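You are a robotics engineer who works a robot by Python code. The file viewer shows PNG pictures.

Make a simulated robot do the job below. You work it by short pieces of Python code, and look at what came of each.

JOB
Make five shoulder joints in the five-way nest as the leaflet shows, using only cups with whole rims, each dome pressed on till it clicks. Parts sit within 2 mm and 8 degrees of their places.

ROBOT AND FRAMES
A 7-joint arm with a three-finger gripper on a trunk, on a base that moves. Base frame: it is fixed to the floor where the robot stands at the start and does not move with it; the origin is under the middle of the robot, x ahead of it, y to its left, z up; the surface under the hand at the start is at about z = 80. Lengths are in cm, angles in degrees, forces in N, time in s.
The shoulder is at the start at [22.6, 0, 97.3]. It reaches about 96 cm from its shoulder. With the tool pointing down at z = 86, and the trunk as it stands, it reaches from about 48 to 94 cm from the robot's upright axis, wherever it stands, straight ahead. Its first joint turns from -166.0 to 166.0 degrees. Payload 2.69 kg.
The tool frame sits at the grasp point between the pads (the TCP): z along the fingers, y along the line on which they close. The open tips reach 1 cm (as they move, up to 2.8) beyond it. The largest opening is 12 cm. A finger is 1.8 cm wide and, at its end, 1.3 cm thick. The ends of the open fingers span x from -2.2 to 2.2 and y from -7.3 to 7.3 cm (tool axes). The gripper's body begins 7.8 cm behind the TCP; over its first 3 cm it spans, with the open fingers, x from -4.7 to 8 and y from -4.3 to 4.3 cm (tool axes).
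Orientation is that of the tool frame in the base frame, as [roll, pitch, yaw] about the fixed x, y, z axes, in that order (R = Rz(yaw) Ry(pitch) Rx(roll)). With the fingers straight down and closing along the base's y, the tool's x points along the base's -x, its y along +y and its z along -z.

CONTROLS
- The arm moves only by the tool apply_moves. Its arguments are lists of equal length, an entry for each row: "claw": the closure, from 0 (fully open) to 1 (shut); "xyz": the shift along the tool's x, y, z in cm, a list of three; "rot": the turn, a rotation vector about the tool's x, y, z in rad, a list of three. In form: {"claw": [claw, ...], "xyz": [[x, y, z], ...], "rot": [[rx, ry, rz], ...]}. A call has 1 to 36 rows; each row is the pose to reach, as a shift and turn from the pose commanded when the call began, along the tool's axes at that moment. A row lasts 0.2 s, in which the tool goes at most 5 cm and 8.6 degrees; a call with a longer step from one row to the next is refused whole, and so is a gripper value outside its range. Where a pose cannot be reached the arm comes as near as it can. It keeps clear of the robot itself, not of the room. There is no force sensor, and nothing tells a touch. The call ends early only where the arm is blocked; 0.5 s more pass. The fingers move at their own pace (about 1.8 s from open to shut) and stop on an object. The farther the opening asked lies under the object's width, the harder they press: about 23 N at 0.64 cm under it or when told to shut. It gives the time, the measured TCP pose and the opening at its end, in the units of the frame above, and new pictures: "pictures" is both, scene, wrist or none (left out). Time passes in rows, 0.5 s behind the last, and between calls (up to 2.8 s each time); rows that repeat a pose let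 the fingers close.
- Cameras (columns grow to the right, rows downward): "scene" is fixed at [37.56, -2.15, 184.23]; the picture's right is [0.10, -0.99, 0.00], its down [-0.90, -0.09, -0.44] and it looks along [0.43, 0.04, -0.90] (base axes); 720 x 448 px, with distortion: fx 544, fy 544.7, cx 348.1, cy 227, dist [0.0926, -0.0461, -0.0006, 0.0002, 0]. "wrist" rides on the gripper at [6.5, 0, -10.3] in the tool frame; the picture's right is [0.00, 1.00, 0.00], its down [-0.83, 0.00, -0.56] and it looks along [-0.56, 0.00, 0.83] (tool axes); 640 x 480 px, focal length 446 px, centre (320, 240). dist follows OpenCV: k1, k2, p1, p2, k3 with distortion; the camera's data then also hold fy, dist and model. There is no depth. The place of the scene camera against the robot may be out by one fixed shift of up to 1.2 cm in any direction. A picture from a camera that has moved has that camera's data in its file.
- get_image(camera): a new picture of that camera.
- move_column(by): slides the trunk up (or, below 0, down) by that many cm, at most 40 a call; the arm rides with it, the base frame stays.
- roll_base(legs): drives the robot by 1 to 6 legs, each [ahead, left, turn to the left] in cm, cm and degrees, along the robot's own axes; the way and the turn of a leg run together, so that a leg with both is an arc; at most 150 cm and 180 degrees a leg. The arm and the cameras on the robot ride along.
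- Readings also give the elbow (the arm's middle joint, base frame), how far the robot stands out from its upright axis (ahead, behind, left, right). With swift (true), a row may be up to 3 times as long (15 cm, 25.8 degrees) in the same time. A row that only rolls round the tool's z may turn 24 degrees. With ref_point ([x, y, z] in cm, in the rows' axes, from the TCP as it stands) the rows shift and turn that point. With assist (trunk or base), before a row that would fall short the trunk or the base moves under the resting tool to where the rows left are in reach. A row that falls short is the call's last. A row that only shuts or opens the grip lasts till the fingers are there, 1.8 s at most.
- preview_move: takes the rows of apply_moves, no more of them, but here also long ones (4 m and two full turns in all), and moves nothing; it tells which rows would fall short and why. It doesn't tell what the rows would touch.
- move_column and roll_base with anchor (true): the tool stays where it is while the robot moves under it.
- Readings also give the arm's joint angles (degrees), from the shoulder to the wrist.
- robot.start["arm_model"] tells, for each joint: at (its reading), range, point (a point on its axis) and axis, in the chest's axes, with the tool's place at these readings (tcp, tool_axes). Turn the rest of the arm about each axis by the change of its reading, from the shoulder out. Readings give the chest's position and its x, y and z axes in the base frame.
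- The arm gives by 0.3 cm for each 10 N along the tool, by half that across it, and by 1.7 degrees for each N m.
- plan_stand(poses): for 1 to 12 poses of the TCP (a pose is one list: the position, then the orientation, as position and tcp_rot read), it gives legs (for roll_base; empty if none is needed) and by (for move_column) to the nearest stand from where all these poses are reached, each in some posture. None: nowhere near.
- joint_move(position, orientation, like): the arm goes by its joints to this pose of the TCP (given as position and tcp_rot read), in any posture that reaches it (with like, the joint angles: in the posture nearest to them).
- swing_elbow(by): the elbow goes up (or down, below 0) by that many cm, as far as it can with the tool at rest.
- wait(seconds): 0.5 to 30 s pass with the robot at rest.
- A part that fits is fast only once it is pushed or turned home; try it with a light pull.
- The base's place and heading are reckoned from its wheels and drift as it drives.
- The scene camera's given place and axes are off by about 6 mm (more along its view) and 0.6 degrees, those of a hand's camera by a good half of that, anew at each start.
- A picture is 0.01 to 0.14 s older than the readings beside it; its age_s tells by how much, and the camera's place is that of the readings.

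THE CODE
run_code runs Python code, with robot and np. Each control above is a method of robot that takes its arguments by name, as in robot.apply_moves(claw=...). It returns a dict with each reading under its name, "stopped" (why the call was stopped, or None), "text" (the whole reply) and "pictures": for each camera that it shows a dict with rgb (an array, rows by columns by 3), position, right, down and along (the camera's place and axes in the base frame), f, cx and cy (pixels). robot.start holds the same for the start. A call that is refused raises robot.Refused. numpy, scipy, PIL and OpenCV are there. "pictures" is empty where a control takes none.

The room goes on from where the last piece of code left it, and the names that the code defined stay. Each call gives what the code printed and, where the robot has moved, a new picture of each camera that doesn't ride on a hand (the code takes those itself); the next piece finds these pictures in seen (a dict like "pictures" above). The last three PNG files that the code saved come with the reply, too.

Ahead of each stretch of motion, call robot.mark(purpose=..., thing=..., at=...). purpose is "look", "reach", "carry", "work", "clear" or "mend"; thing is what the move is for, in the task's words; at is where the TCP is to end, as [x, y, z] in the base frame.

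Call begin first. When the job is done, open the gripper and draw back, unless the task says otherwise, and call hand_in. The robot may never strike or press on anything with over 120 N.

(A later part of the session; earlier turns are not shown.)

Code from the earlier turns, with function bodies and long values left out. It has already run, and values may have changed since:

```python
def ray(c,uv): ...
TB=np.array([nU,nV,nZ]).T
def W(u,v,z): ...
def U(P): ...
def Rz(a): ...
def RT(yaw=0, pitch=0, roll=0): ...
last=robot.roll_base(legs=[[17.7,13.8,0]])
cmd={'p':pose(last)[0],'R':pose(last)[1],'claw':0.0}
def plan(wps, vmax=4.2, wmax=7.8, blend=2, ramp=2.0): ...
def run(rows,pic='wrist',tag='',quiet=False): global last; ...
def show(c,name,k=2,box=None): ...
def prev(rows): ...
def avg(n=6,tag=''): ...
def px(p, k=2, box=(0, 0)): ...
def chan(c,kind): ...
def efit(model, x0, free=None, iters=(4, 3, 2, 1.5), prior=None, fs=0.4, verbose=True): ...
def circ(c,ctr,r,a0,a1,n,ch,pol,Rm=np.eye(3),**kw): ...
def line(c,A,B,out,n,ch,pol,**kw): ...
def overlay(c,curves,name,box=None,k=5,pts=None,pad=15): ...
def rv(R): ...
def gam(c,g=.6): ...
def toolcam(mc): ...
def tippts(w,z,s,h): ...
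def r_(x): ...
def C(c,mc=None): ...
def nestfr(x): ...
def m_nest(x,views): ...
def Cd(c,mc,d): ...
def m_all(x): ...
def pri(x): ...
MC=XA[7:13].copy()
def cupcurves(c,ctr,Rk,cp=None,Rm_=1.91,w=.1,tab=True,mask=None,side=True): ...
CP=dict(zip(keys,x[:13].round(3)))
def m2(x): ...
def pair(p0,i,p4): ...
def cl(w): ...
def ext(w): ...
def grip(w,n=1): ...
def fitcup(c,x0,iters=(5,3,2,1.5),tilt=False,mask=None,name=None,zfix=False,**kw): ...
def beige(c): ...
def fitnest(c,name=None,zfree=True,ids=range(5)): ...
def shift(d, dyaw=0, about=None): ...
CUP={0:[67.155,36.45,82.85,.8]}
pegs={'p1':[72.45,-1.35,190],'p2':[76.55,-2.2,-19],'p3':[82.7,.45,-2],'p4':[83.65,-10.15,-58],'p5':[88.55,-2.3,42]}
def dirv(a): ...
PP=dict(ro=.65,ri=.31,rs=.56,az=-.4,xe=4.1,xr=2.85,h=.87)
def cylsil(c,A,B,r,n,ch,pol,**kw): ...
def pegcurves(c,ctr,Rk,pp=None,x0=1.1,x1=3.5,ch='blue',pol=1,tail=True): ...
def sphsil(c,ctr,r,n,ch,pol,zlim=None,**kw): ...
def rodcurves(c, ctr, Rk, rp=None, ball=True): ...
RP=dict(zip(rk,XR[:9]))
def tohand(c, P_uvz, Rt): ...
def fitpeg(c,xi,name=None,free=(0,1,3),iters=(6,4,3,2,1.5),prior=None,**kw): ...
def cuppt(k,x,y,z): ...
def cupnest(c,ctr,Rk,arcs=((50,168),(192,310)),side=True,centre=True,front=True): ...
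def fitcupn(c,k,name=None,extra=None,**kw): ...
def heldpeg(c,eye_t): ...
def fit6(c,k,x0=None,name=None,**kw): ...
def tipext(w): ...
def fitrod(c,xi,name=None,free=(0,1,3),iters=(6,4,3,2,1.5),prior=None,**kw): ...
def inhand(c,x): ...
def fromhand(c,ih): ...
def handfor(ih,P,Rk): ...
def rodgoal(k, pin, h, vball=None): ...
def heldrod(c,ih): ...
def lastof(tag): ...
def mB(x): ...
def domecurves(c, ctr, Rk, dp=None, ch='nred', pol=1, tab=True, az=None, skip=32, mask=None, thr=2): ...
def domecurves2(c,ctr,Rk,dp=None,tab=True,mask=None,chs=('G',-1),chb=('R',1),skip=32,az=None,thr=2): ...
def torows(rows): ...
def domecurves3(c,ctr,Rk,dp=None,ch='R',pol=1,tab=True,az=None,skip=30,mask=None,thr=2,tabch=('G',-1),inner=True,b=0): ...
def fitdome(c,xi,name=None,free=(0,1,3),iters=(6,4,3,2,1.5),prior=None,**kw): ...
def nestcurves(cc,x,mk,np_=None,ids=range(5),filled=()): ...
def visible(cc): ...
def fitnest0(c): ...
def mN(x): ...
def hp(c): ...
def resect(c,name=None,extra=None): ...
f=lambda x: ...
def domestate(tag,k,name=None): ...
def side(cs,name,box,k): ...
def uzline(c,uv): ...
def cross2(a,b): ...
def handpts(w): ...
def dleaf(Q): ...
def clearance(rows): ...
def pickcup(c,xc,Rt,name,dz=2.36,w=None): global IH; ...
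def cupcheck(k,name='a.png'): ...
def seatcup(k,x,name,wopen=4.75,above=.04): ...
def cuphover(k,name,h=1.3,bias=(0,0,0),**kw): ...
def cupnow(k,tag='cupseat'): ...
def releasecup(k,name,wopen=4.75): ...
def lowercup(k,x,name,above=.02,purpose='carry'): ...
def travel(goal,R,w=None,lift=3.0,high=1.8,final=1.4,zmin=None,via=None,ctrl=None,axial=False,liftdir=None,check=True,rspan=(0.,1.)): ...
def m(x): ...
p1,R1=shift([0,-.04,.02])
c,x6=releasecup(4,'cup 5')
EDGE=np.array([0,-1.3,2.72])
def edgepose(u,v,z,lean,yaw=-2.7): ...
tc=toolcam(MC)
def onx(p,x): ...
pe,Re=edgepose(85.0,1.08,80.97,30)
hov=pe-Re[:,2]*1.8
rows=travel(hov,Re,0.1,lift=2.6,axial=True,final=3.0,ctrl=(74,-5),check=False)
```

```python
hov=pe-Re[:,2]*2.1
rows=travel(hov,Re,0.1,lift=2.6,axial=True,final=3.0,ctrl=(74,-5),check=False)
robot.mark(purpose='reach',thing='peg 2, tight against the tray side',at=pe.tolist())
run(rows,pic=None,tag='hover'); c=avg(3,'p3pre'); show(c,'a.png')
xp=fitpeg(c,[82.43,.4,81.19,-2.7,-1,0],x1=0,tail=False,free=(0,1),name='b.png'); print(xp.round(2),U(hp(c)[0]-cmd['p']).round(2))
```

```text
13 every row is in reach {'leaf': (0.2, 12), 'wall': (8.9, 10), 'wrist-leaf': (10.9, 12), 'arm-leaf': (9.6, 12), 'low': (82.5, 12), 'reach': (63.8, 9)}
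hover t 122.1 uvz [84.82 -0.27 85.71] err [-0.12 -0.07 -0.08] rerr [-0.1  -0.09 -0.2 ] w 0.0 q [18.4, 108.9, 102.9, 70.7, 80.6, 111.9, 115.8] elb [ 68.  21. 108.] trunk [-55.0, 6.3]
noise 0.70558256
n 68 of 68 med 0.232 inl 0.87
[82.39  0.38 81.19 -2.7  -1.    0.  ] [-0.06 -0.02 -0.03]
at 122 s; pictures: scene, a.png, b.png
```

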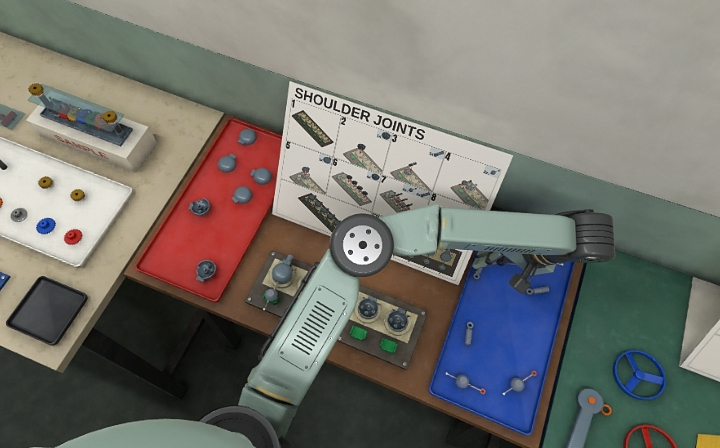

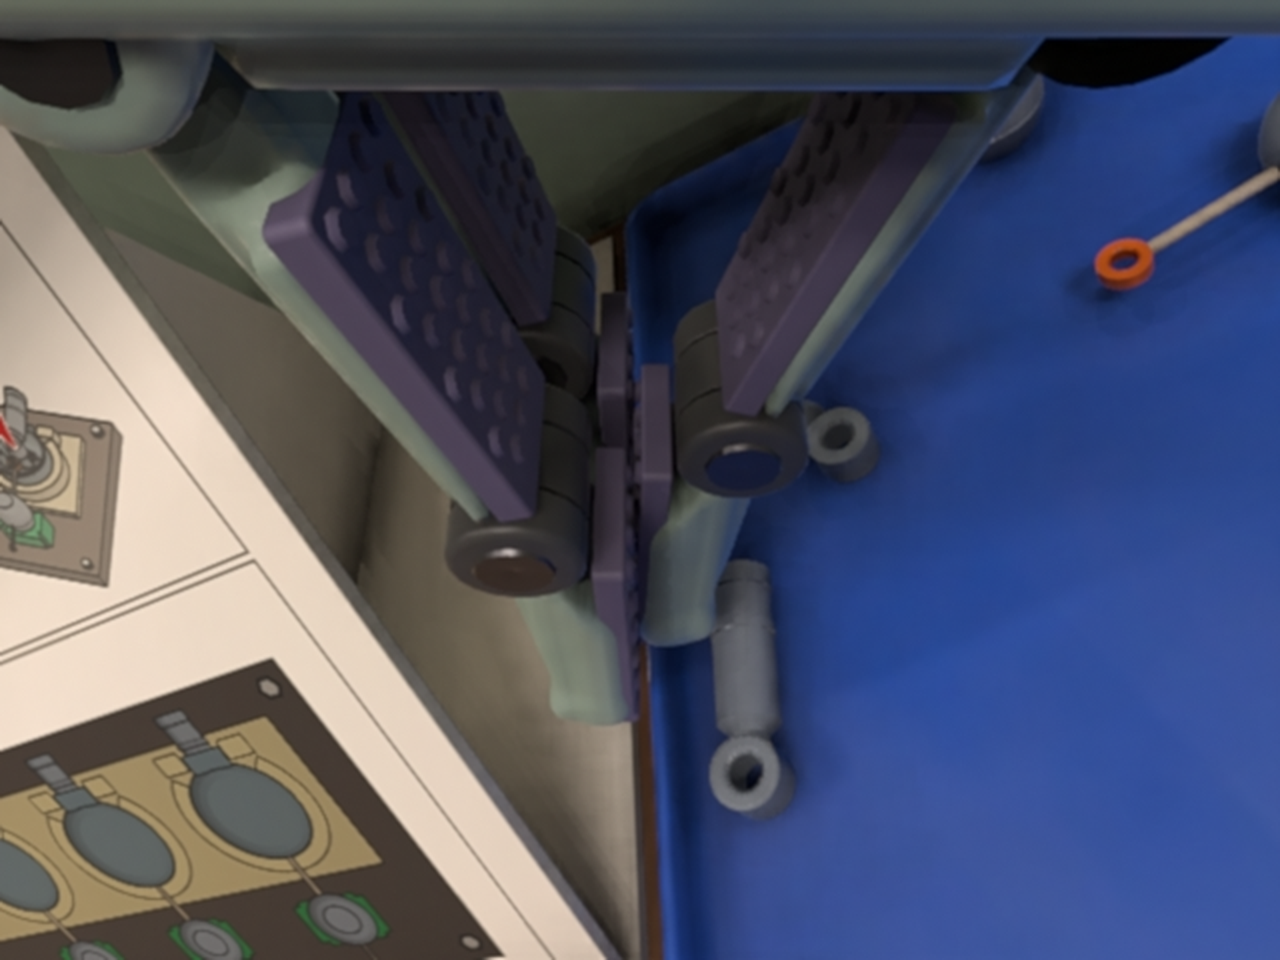

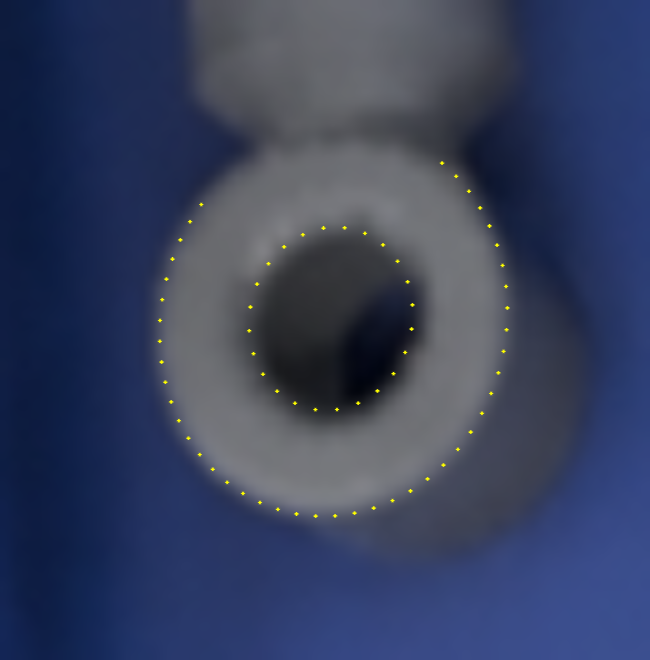

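```python
off=cmd['p']-hp(c)[0]
def ew(u,v,z,lean,sp): p,R=edgepose(u,v,z,lean); return (p+off,R,None,sp)
rows=plan([ew(85,1.07,80.97,30,.7),ew(85,.6,80.86,27,.4),ew(85,-.1,80.72,20,.4)],blend=1); print(len(rows),prev(rows),[clearance([r])['leaf'][0] for r in rows])
robot.mark(purpose='work',thing='slide peg 2 away from the tray side so that it can be gripped',at=rows[-1][0].tolist())
run(rows,pic=None,tag='push'); c=avg(3,'p3push'); show(c,'a.png')
```

```text
6 every row is in reach [0.0, -0.3, -0.6, -0.7, -0.1, 0.2]
push t 123.6 uvz [84.98  0.22 84.04] err [-0.1   0.    0.29] rerr [ 0.29 -0.11 -0.3 ] w 0.0 q [11.5, 107.3, 98.7, 76.8, 79.5, 104.4, 114.3] elb [ 69.  25. 107.] trunk [-55.0, 6.3]
noise 2.9951396
at 124 s; pictures: scene, a.png
```

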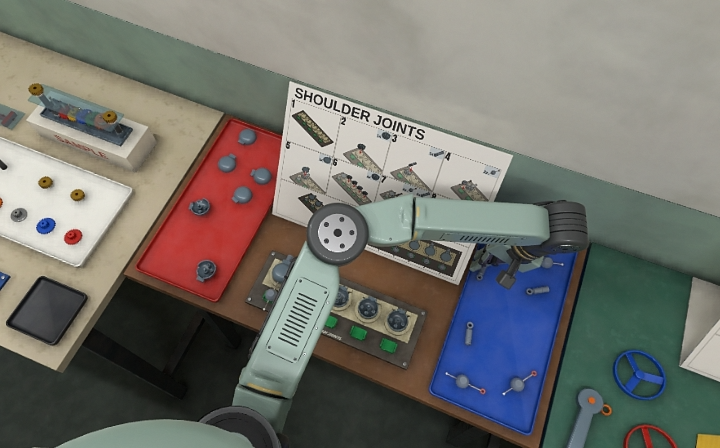

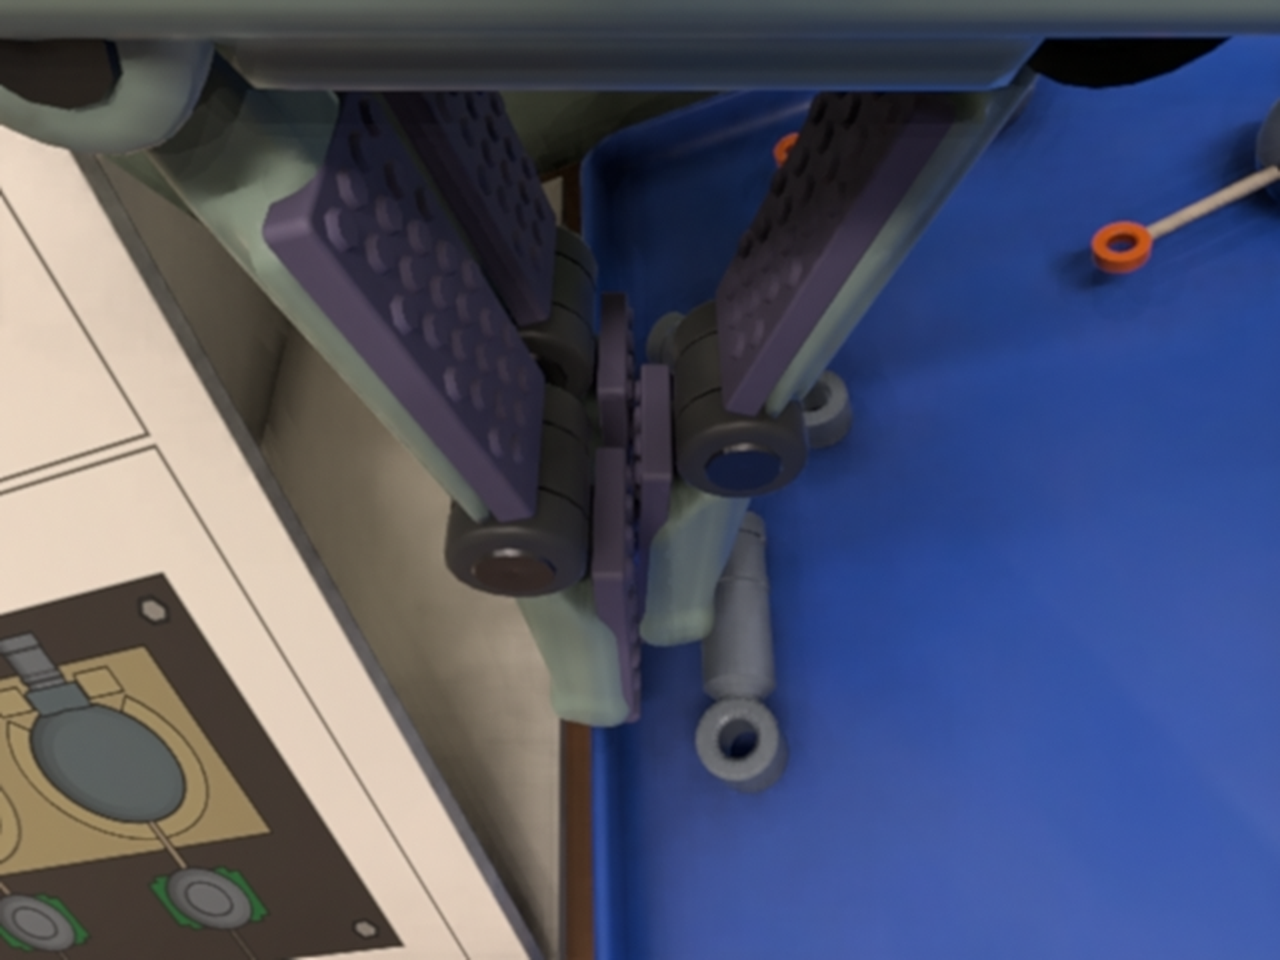

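```python
c=avg(3,'p3push'); p,Rh=hp(c)
# re-anchor on the still parts: rod 4's eye and the tray edge
xp=fitpeg(c,[82.4,-.45,81.19,-3,-1,0],x0=1.0,x1=1.6,tail=False,free=(0,1,2,3,5),name='b.png',iters=(9,7,5,3,2,1.5)); print('peg',xp.round(2))
pm=c['tcp']; print('edge (meas)',U(pm+Rh@EDGE).round(2),'hp-meas',U(p-pm).round(2))
for y,z in ((-1.25,2.55),(-.55,2.87),(.55,2.87),(1.25,2.55)): print(y,U(pm+Rh@[0,y,z]).round(2))
cc=C(c); x=efit(lambda x:[line(cc,[78,x[0],81.15],[82.5,x[0],81.15],[0,1,0],20,'blue',-1,thr=2)],[2.15]); print('tray edge v',x)
c0=C(lastof('p3pre')); print(efit(lambda x:[line(c0,[78.5,x[0],81.15],[82.5,x[0],81.15],[0,1,0],20,'blue',-1,thr=2)],[2.15]))
for cq in (cc,c0): print(efit(lambda y:[circ(cq,y,RP['ro'],0,350,40,'R',-1)],[89.6,-7.87,81.6],free=[0,1],iters=(9,6,3,2)).round(2))
```

```text
noise 2.1666994
n 106 of 108 med 0.121 inl 0.93
peg [82.53 -0.24 80.94 -3.88 -1.    3.39]
edge (meas) [84.97 -0.06 81.04] hp-meas [ 0.06  0.02 -0.16]
-1.25 [84.97 -0.07 81.21]
-0.55 [85.01  0.7  81.16]
0.55 [85.06  1.73 81.54]
1.25 [85.09  2.27 82.08]
n 12 of 20 med 0.049 inl 1.0
tray edge v [2.04275425]
n 13 of 20 med 0.058 inl 1.0
[2.09336524]
n 40 of 40 med 0.182 inl 0.98
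[89.51 -7.89 81.6 ]
n 40 of 40 med 0.254 inl 1.0
[89.52 -7.87 81.6 ]
at 124 s; pictures: b.png
```

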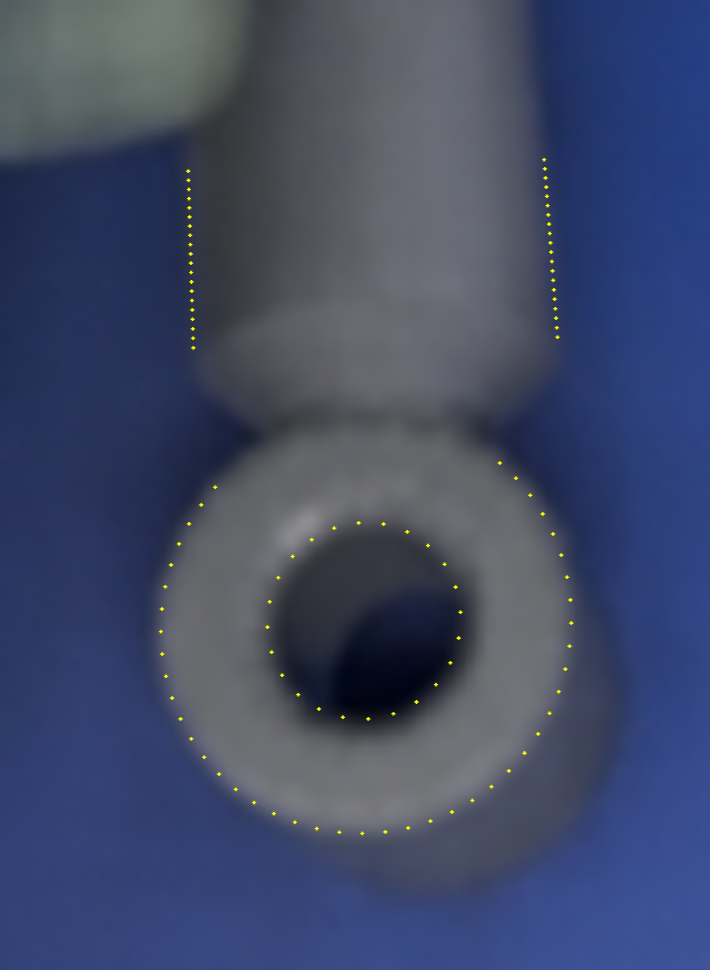

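```python
Rt=RT(-4); g=np.array([85.4,.42,85.1])-2.5*dirv(86); hov=W(*g); p=cmd['p']
rows=plan([(p+W(0,-.1,1.3),RT(-3,0,18),None,.8),(hov+W(0,.3,.35),RT(-4,0,4),cl(4.6),1.5),(hov,Rt,cl(5.0),1.)])
print(len(rows),prev(rows),[clearance([r])['leaf'][0] for r in rows],[clearance([r])['low'][0] for r in rows])
robot.mark(purpose='reach',thing='peg 2',at=(hov-[0,0,1.6]).tolist())
```

```text
8 every row is in reach [0.2, 0.2, -0.1, -0.2, -0.1, 0.1, 0.3, 0.3] [80.7, 81.1, 81.5, 81.6, 81.8, 82.0, 82.1, 82.1]
at 124 s; pictures: scene
```

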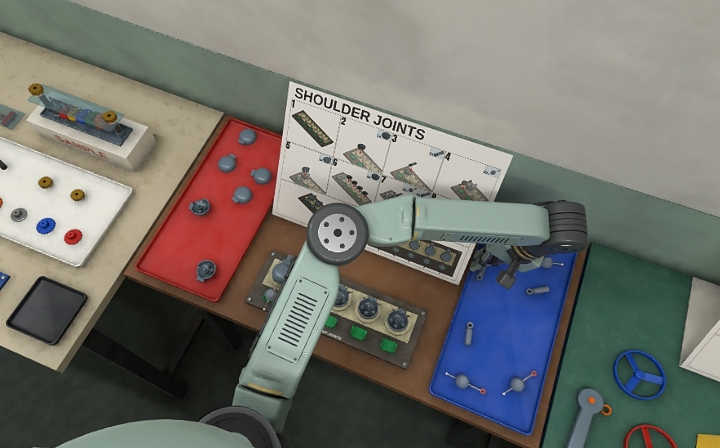

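```python
def handpts(w):
    P=[]; h=w/2; e=tipext(w)
    prof=np.array([[h,e-.2],[h+.55,e+.1],[h+1.28,e-.25],[h+1.28,e-4.2],[h+2.05,e-4.9],[h+2.05,e-5.9],[max(h+1.2,3.2),-7]])
    pr=np.vstack([np.linspace(a,b,4) for a,b in zip(prof[:-1],prof[1:])])
    for y,z in pr:
        P.extend([[x,y,z] for x in (-2.2,-1.1,0,1.1,2.2)]+[[x,-y,z] for x in (-.9,.9)])
    def box(xs,ys,zs): P.extend([[x,y,z] for x in xs for y in ys for z in zs])
    box([-2.7,-1.35,0,1.35,2.7],[-4.3,4.3],np.arange(-6.8,-14.5,-.8)); box([-4.7],[-1.7,1.7],np.arange(-7.8,-15,-1.)); box([5,7,9],[-1.6,1.6],[-9,-11.5,-14])
    for z in (-15,-17,-19.5): P.extend([[3.7*np.cos(a),3.7*np.sin(a),z] for a in np.arange(0,6.28,.5)])
    return np.array(P)
def dsheet(rows):
    out=[]
    for p,R,c_ in rows:
        Q=U(p+handpts(12*(1-c_))@R.T); a=(Q-[79.85,0,80])@np.array([-.866,0,.5]); a=np.where(a>0,a,np.maximum(-a-.4,0)); out.append(round(float(np.hypot(a,np.maximum(2.8-Q[:,1],0)).min()),2))
    return out
PAD=lambda w: np.array([0,w/2,tipext(w)])
def padpose(u,v,z,yaw,lean,w):
    R=RT(yaw,0,lean); return W(u,v,z)-R@PAD(w),R
hov,Rt=padpose(85.4,.42,82.2,-4,3,5.0); p=cmd['p']
rows=plan([(p+W(0,-.55,1.35),RT(-3,0,19),None,.8),(hov+W(0,-.1,.3),RT(-4,0,6),cl(4.7),1.5),(hov,Rt,cl(5.0),1.)])
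print(len(rows),prev(rows),dsheet(rows),[clearance([r])['low'][0] for r in rows])
assert min(dsheet(rows))>.4
robot.mark(purpose='reach',thing='peg 2',at=(hov-[0,0,1.6]).tolist())
run(rows,pic=None,tag='hover'); c=avg(3,'p3pre2'); show(c,'a.png')
xp=fitpeg(c,[82.45,-.3,81.19,-4,-1,0],name='b.png'); print(xp.round(2),U(hp(c)[0]-cmd['p']).round(2))
```

```text
8 every row is in reach [1.01, 1.13, 0.81, 0.69, 0.64, 0.45, 0.55, 0.5] [81.0, 81.5, 81.7, 81.7, 81.7, 81.8, 81.8, 81.8]
hover t 125.5 uvz [85.19 -2.34 85.08] err [-0.03 -0.11  0.07] rerr [ 0.3  -0.02  0.1 ] w 4.99 q [4.9, 104.9, 90.6, 80.4, 76.6, 94.9, 115.5] elb [ 69.  29. 107.] trunk [-55.0, 6.3]
noise 2.4402514
n 118 of 118 med 0.38 inl 0.93
[82.43 -0.55 81.19 -2.96 -1.    0.  ] [-0.03 -0.07  0.03]
at 126 s; pictures: scene, a.png, b.png
```

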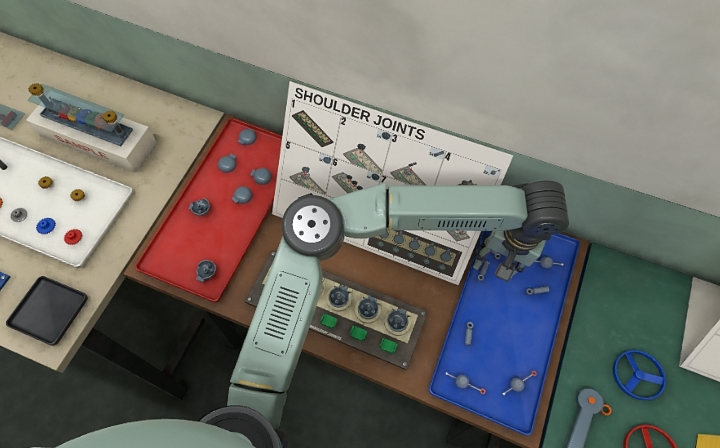

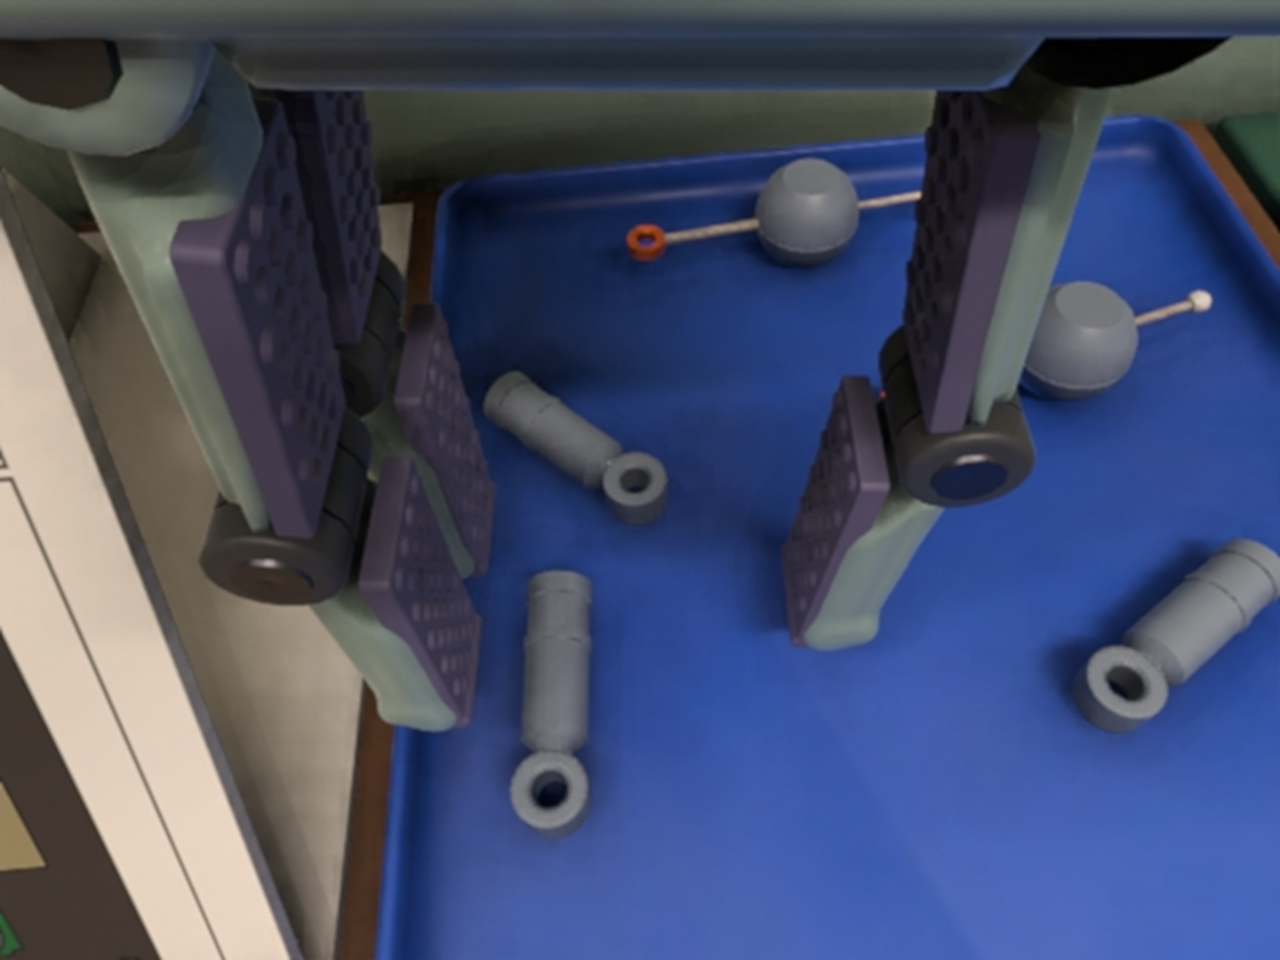

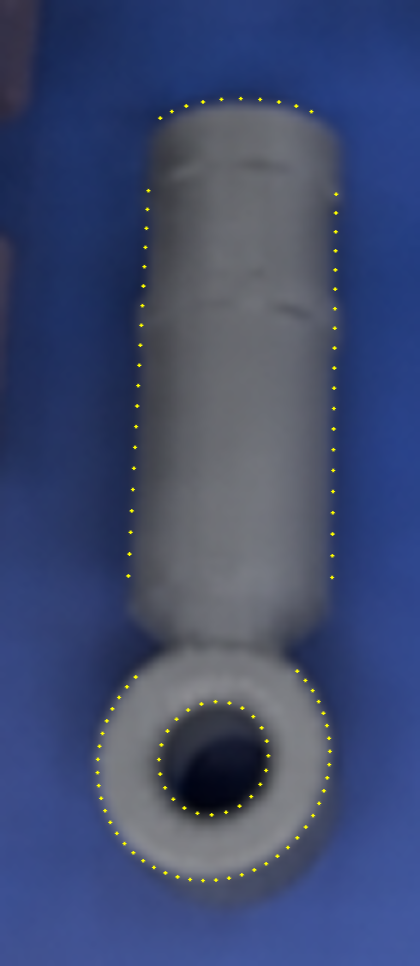

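```python
import inspect
c=avg(4,'p3pre3'); show(c,'a.png',2)
print(U(hp(c)[0]),U(cmd['p']),last['width'],last['joint angles'])
```

```text
noise 4.829175
[85.1884568  -2.29314867 85.04242323] [85.21510526 -2.22411791 85.00766928] 4.99 [4.9, 104.9, 90.6, 80.4, 76.6, 94.9, 115.5]
at 126 s; pictures: a.png
```

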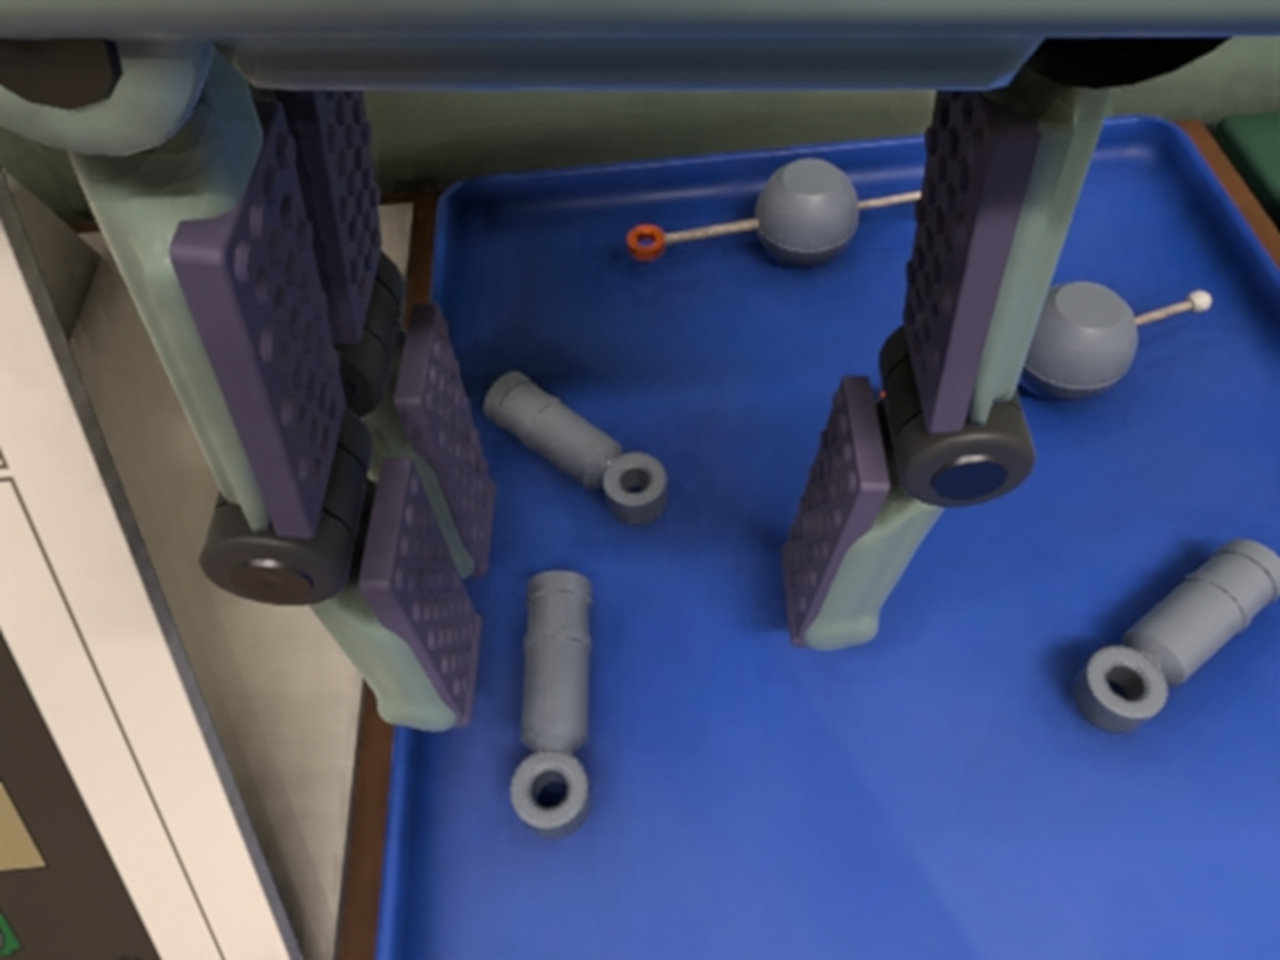

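```python
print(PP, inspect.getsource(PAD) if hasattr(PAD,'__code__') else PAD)
xp=fitpeg(c,[82.43,-.55,81.19,-3]); print(xp)
off=hp(c)[0]-cmd['p']
p1,R1=padpose(85.35,.2,81.7,-2.8,2.5,4.6); p2,R2=padpose(85.3,.18,80.75,-2.8,2.5,4.6)
rows=plan([(p1-off,R1,cl(4.6),1.0),(p2-off,R2,cl(4.6),.6)]); print(len(rows),prev(rows),dsheet(rows),clearance(rows))
```

```text
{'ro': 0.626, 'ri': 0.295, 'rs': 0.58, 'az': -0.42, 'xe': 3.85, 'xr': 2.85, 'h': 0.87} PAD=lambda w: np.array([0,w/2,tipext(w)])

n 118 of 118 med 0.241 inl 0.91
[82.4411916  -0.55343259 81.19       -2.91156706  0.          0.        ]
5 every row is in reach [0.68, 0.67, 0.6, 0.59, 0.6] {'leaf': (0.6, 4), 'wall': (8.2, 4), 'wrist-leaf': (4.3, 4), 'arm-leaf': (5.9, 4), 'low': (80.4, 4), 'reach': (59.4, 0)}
at 126 s; pictures: scene
```

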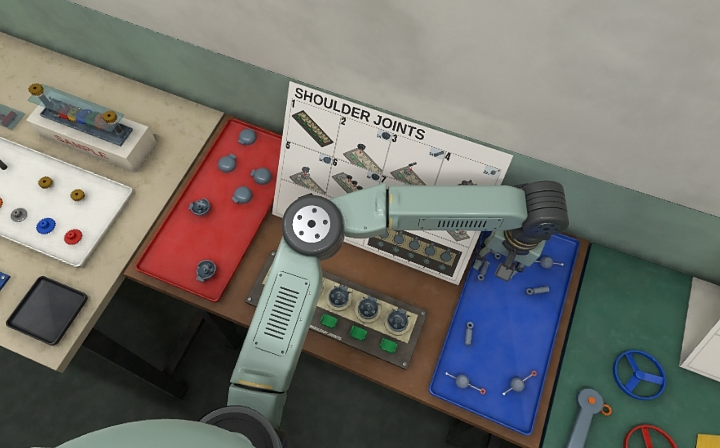

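```python
robot.mark(purpose='reach',thing='peg',at=[float(x) for x in rows[-1][0]])
run(rows,tag='p3down'); c=avg(4,'p3down'); xp2=fitpeg(c,xp[:4]); print(xp2); show(c,'a.png',2)
p,Rh=hp(c); print('pad',U(p+Rh@PAD(last['width'])))
```

```text
p3down t 126.8 uvz [85.16 -2.29 83.6 ] err [-0.05 -0.12  0.02] rerr [ 0.09 -0.1  -0.1 ] w 4.61 q [4.3, 103.8, 91.2, 81.5, 77.4, 93.2, 114.1] elb [ 69.  29. 106.] trunk [-55.0, 6.3]
noise 5.0798845
n 118 of 118 med 0.187 inl 0.91
[82.45179804 -0.53001541 81.19       -2.88620931  0.          0.        ]
pad [85.33226087  0.20122736 80.74926294]
at 127 s; pictures: scene, a.png
```

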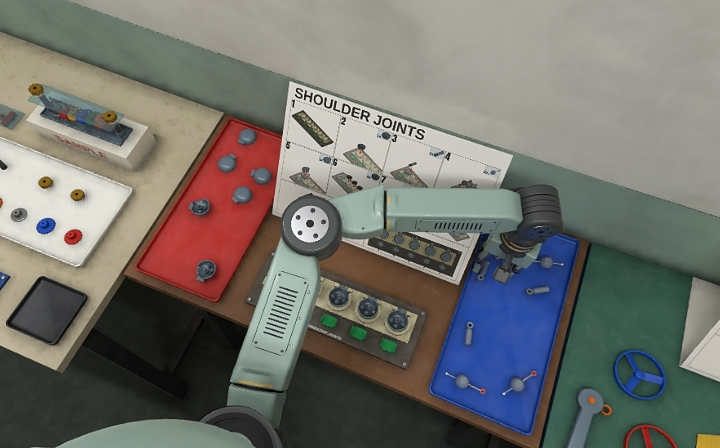

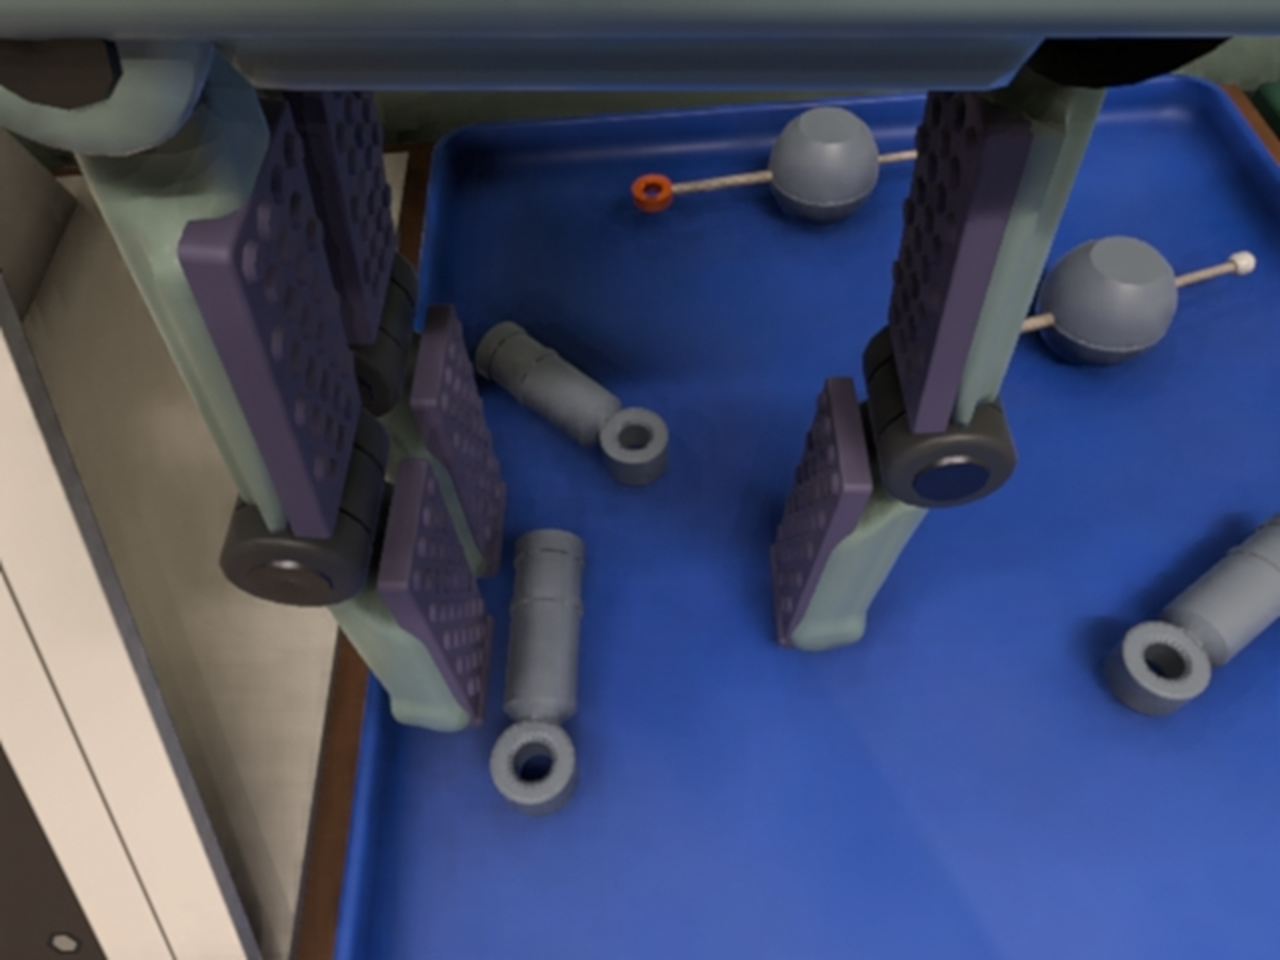

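```python
off=hp(c)[0]-cmd['p']
pa,Ra=padpose(85.3,-.1,80.58,-2.9,1.2,4.6)
R0=RT(-2.9); 
rows=plan([(pa-off,Ra,cl(4.6),.5),(W(85.22,-2.4,83.43)-off,R0,cl(3.7),.4)],blend=1)
rows+=[(W(85.22,-2.4,83.43)-off,R0,cl(2.9)),(W(85.22,-2.38,83.39)-off,R0,cl(2.2)),(W(85.22,-2.36,83.34)-off,R0,cl(1.8))]
print(len(rows),prev(rows),dsheet(rows),[round(U(p+off+handpts(12*(1-c_))@R.T)[:,2].min(),2) for p,R,c_ in rows])
robot.mark(purpose='reach',thing='peg',at=[float(x) for x in rows[-1][0]])
run(rows,tag='p3push'); c=avg(4,'p3push'); show(c,'a.png',2)
xp3=fitpeg(c,[82.38,-1.92,81.19,-2.9],'b.png'); print(xp3, U(hp(c)[0]))
```

```text
6 every row is in reach [0.75, 0.99, 0.89, 0.89, 0.86, 0.83] [np.float64(80.39), np.float64(80.35), np.float64(80.34), np.float64(80.35), np.float64(80.33), np.float64(80.31)]
p3push t 129.0 uvz [85.22 -2.4  83.29] err [ 0.01 -0.1  -0.02] rerr [-0.19  0.11  0.  ] w 1.81 q [2.7, 102.8, 90.2, 82.8, 77.2, 91.2, 114.2] elb [ 69.  30. 105.] trunk [-55.0, 6.3]
noise 1.8967849
n 99 of 118 med 0.177 inl 0.87
[82.35771449 -1.96995038 81.19       -2.79988891  0.          0.        ] [85.19089269 -2.34239569 83.29867295]
at 129 s; pictures: scene, a.png, b.png
```

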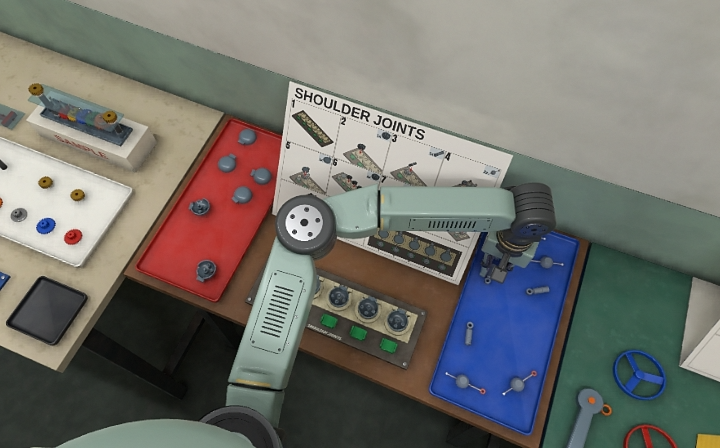

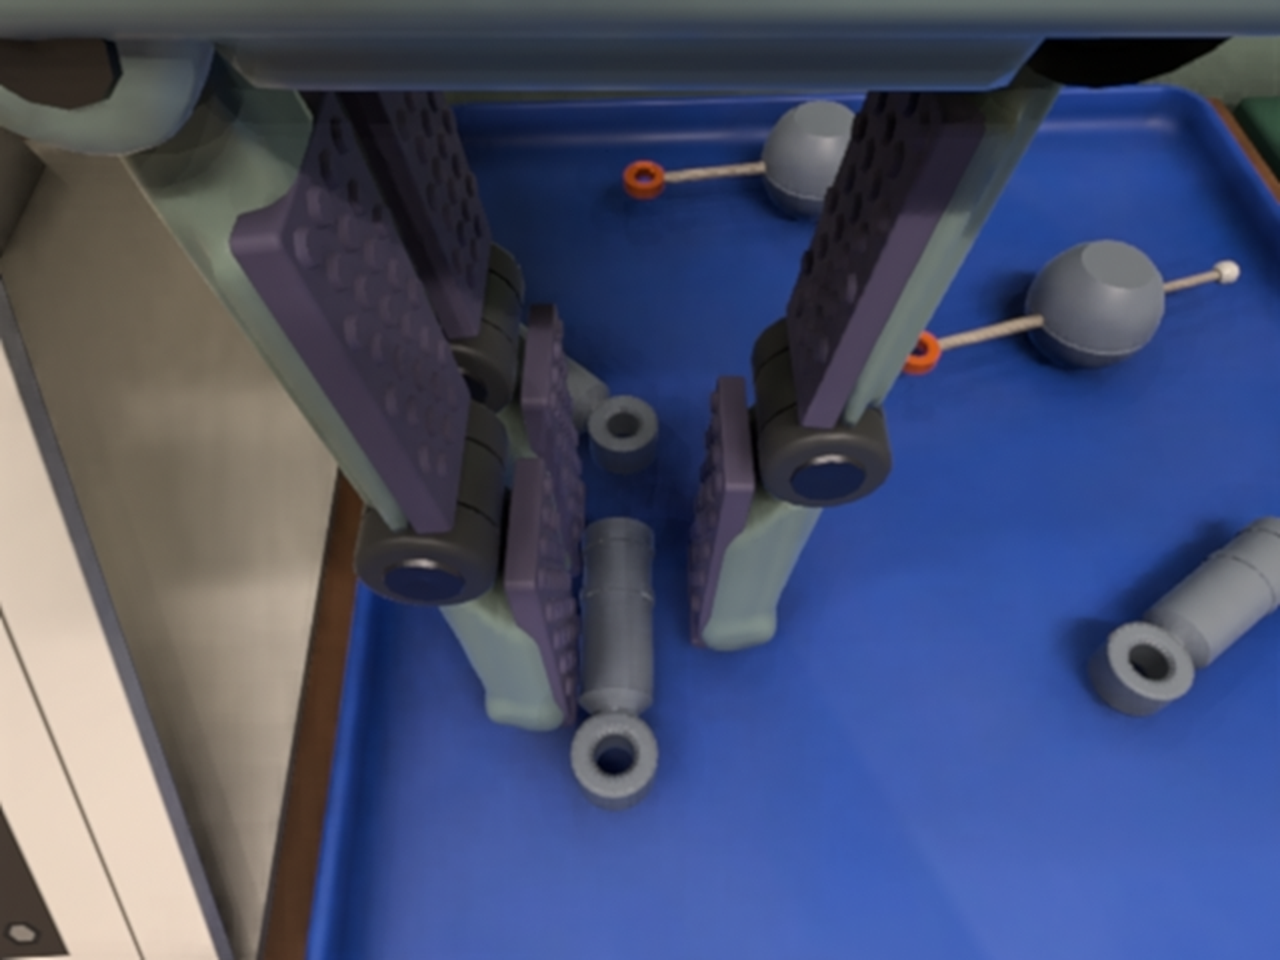

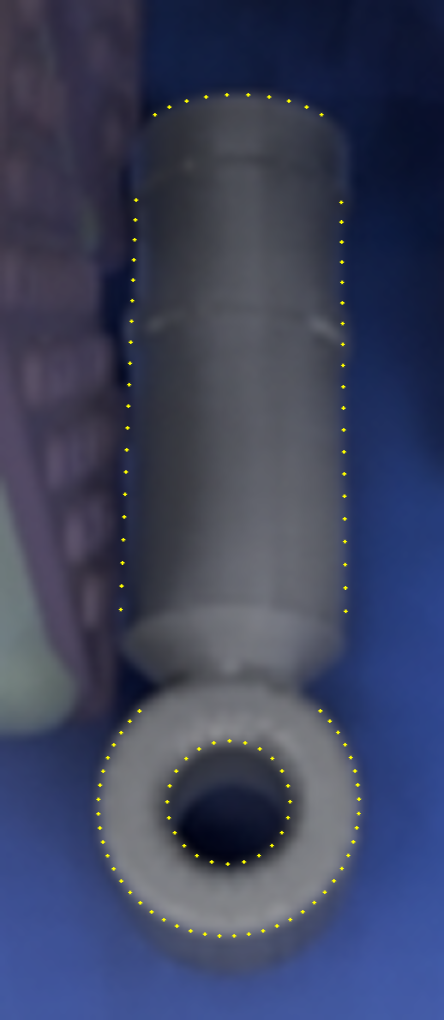

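```python
robot.mark(purpose='reach',thing='peg',at=[float(x) for x in cmd['p']])
pp,RR=shift([0,0,-.03])
run([(pp,RR,cl(.3))]*2,tag='p3grip'); c=avg(4,'p3grip'); show(c,'a.png',2)
xp4=fitpeg(c,[82.35,-2.2,81.19,-2.9],'b.png'); p,Rh=hp(c); eye_t=Rh.T@(W(*xp4[:3])-p); print(xp4,U(p),eye_t)
print(CUP, CP)
```

```text
p3grip t 130.0 uvz [85.22 -2.4  83.29] err [ 0.01 -0.1   0.01] rerr [-0.19  0.11  0.  ] w 1.21 q [2.7, 102.8, 90.2, 82.8, 77.2, 91.2, 114.2] elb [ 69.  30. 105.] trunk [-55.0, 6.3]
noise 3.399406
n 101 of 118 med 0.206 inl 0.76
[82.34165084 -2.26914801 81.19       -4.65705987  0.          0.        ] [85.19120053 -2.34228708 83.28386219] [ 2.84625486 -0.06221454  2.09869108]
{0: [67.2, 36.36, 82.83, 2.62], 1: [np.float64(67.25170883725275), np.float64(30.27496256114803), np.float64(82.84), np.float64(-0.3682472378150958)], 2: [np.float64(67.06299206562488), np.float64(24.06812875197205), np.float64(82.84), np.float64(-0.8970545249705862)], 3: [np.float64(67.19435082773525), np.float64(17.882218610215762), np.float64(82.84), np.float64(-0.47839365125611144)], 4: [np.float64(67.13834294072475), np.float64(11.743072250865607), np.float64(82.84), np.float64(-0.5287791930439196)]} {'cx': np.float64(0.201), 'cz': np.float64(-0.435), 'cr': np.float64(0.469), 'fx': np.float64(-1.057), 'fz': np.float64(-0.165), 'fr': np.float64(0.361), 'sx': np.float64(-0.301), 'sy': np.float64(1.212), 'sz': np.float64(-0.022), 'sr': np.float64(0.342), 'tx': np.float64(2.514), 'tz': np.float64(-0.646), 'tw': np.float64(0.796)}
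at 130 s; pictures: scene, a.png, b.png
```

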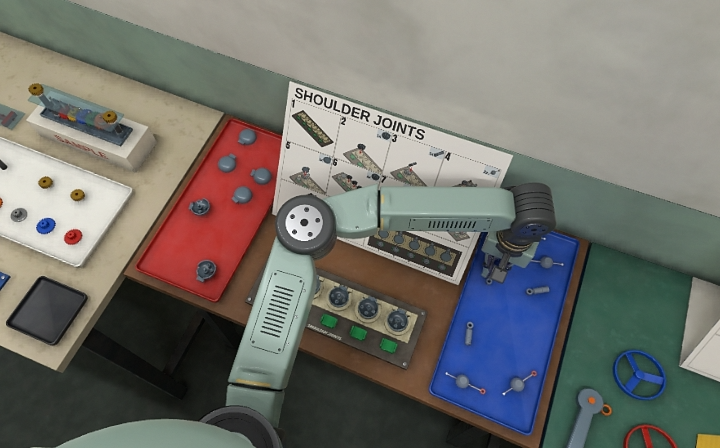

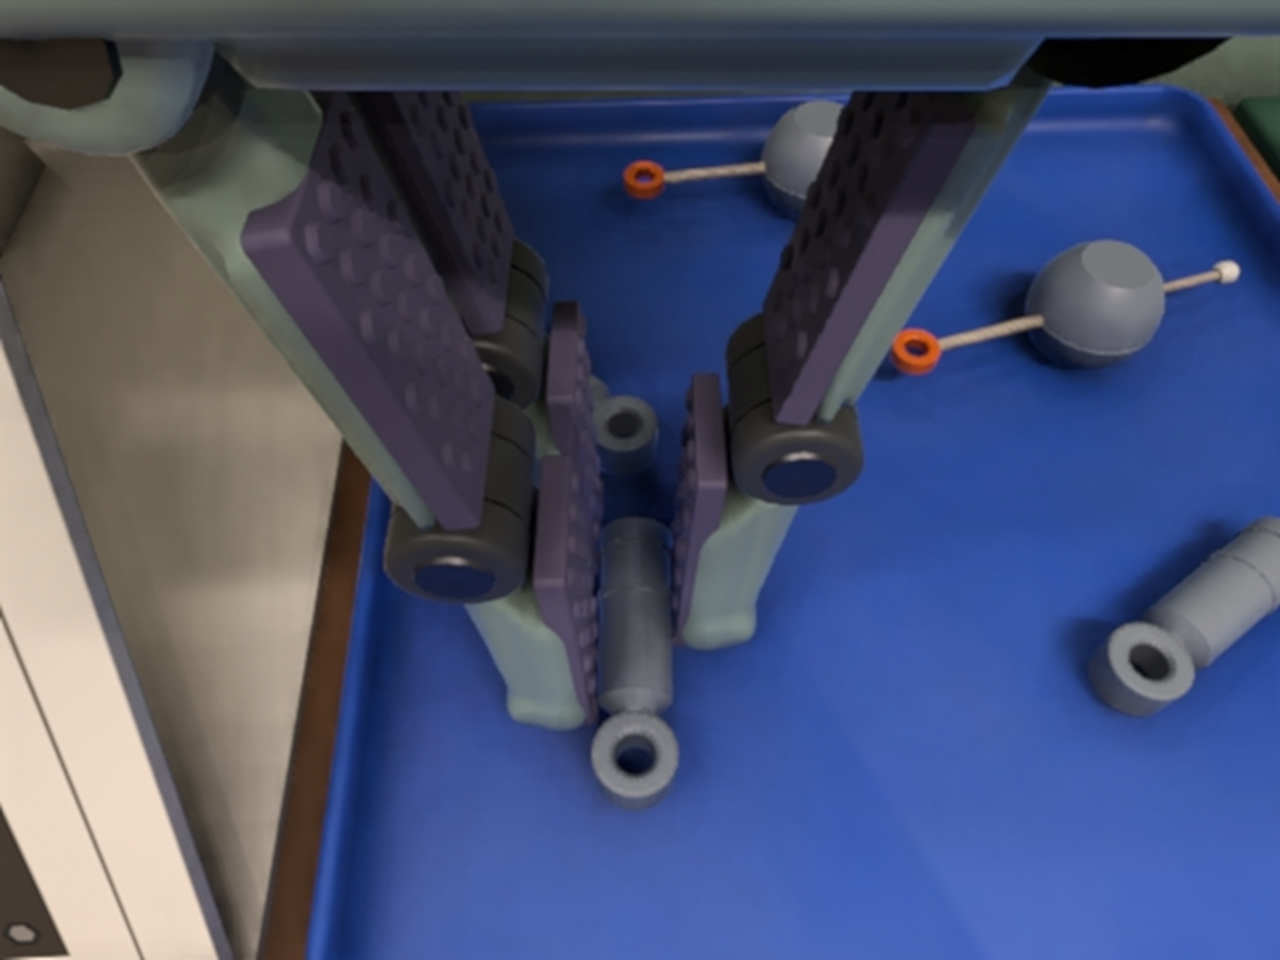

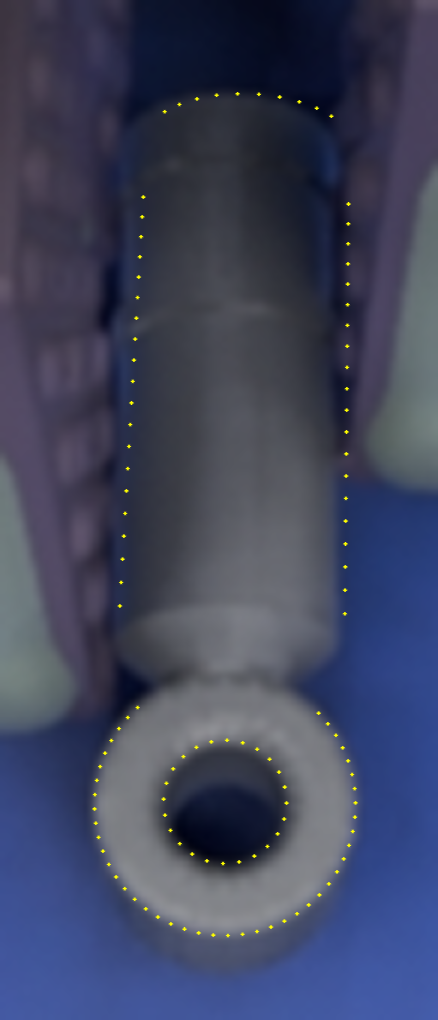

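```python
def peghover(k,eye_t,h=2.05,yaw0=0):
    Rh=RT(yaw0+CUP[k][3]*.5); return W(*cuppt(k,.2,0,h))-Rh@eye_t,Rh
k=1
g,Rg=peghover(k,eye_t)
rows=travel(g,Rg,lift=3.0,ctrl=(68,-3),liftdir=TB@np.array([0,-.12,1.]),check=False,final=1.0); print(dsheet(rows)); print([U(r[0]).round(1).tolist() for r in rows])
```

```text
16 every row is in reach {'leaf': (0.9, 0), 'wall': (8.1, 0), 'wrist-leaf': (4.0, 0), 'arm-leaf': (5.6, 0), 'low': (80.8, 0), 'reach': (59.0, 1)}
[0.93, 1.07, 1.36, 3.35, 3.43, 5.2, 6.97, 8.15, 8.9, 9.32, 9.51, 9.52, 9.32, 8.93, 8.57, 8.42]
[[85.2, -2.4, 83.7], [85.2, -2.5, 85.0], [84.0, -2.5, 86.9], [81.3, -2.0, 88.4], [77.9, -0.4, 88.9], [75.1, 2.2, 88.9], [73.1, 5.5, 88.9], [71.7, 9.2, 88.9], [70.8, 13.0, 88.9], [70.3, 17.0, 88.9], [70.1, 20.9, 88.9], [70.1, 24.7, 88.8], [70.2, 27.8, 88.6], [70.3, 29.6, 87.9], [70.3, 30.3, 87.3], [70.3, 30.3, 87.0]]
at 130 s; pictures: scene
```

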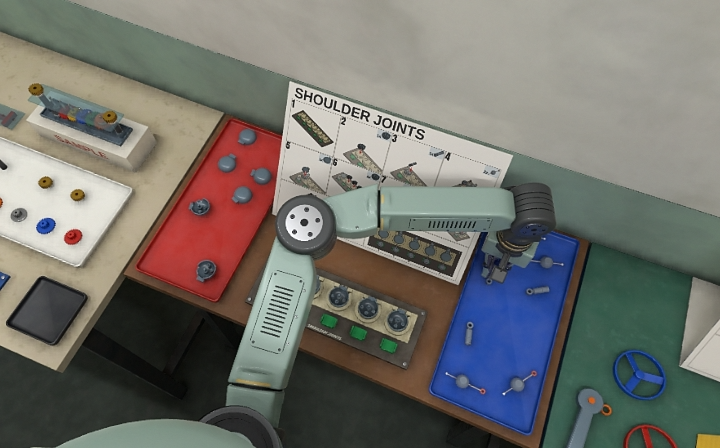

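```python
robot.mark(purpose='carry',thing='peg',at=[float(x) for x in g+[0,0,-1.1]])
run(rows,tag='p3hov'); c=avg(4,'p3hov'); show(c,'a.png',2)
d=resect(c)
def cupfit(c,k,name=None,**kw):
    cc=C(c); kw.setdefault('centre',False); f=lambda x: cupnest(cc,[x[0],x[1],82.84],Rz(x[2]),**kw)
    x=efit(f,[CUP[k][0],CUP[k][1],CUP[k][3]],iters=(4,3,2,1.5)); cupfit.curves=f(x)
    print('cup',x.round(3),'vs stored',(x-np.array(CUP[k])[[0,1,3]]).round(3)); return np.array([x[0],x[1],82.84,x[2]])
xc=cupfit(c,k); e,yw=heldpeg(c,eye_t); pin=xc[:3]+Rz(xc[3])@[.201,0,0]
print('eye',e.round(3),yw,'pin-eye',(pin-e).round(3)); overlay(c,cupfit.curves+heldpeg.curves,'b.png')
```

```text
p3hov t 133.5 uvz [70.38 30.24 87.01] err [ 0.09 -0.09  0.02] rerr [-0.1   0.1  -0.02] w 1.21 q [-57.0, 102.0, 73.7, 125.9, 70.6, 95.7, 125.5] elb [ 47.  57. 106.] trunk [-55.0, 6.3]
noise 1.5098536
n 191 of 424 med 0.186 inl 0.88
resect [ 0.001 -0.022  0.06  -0.001 -0.152 -0.015] sd [0.009 0.003 0.006 0.025 0.086 0.016]
n 108 of 108 med 0.109 inl 0.96
cup [67.299 30.236 -0.37 ] vs stored [ 0.047 -0.039 -0.001]
n 56 of 68 med 0.179 inl 0.79
eye moved in hand [-0.004 -0.002  0.   ]
eye [67.489 30.174 84.933] -0.14376761161589133 pin-eye [ 0.011  0.061 -2.093]
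at 134 s; pictures: scene, a.png, b.png
```

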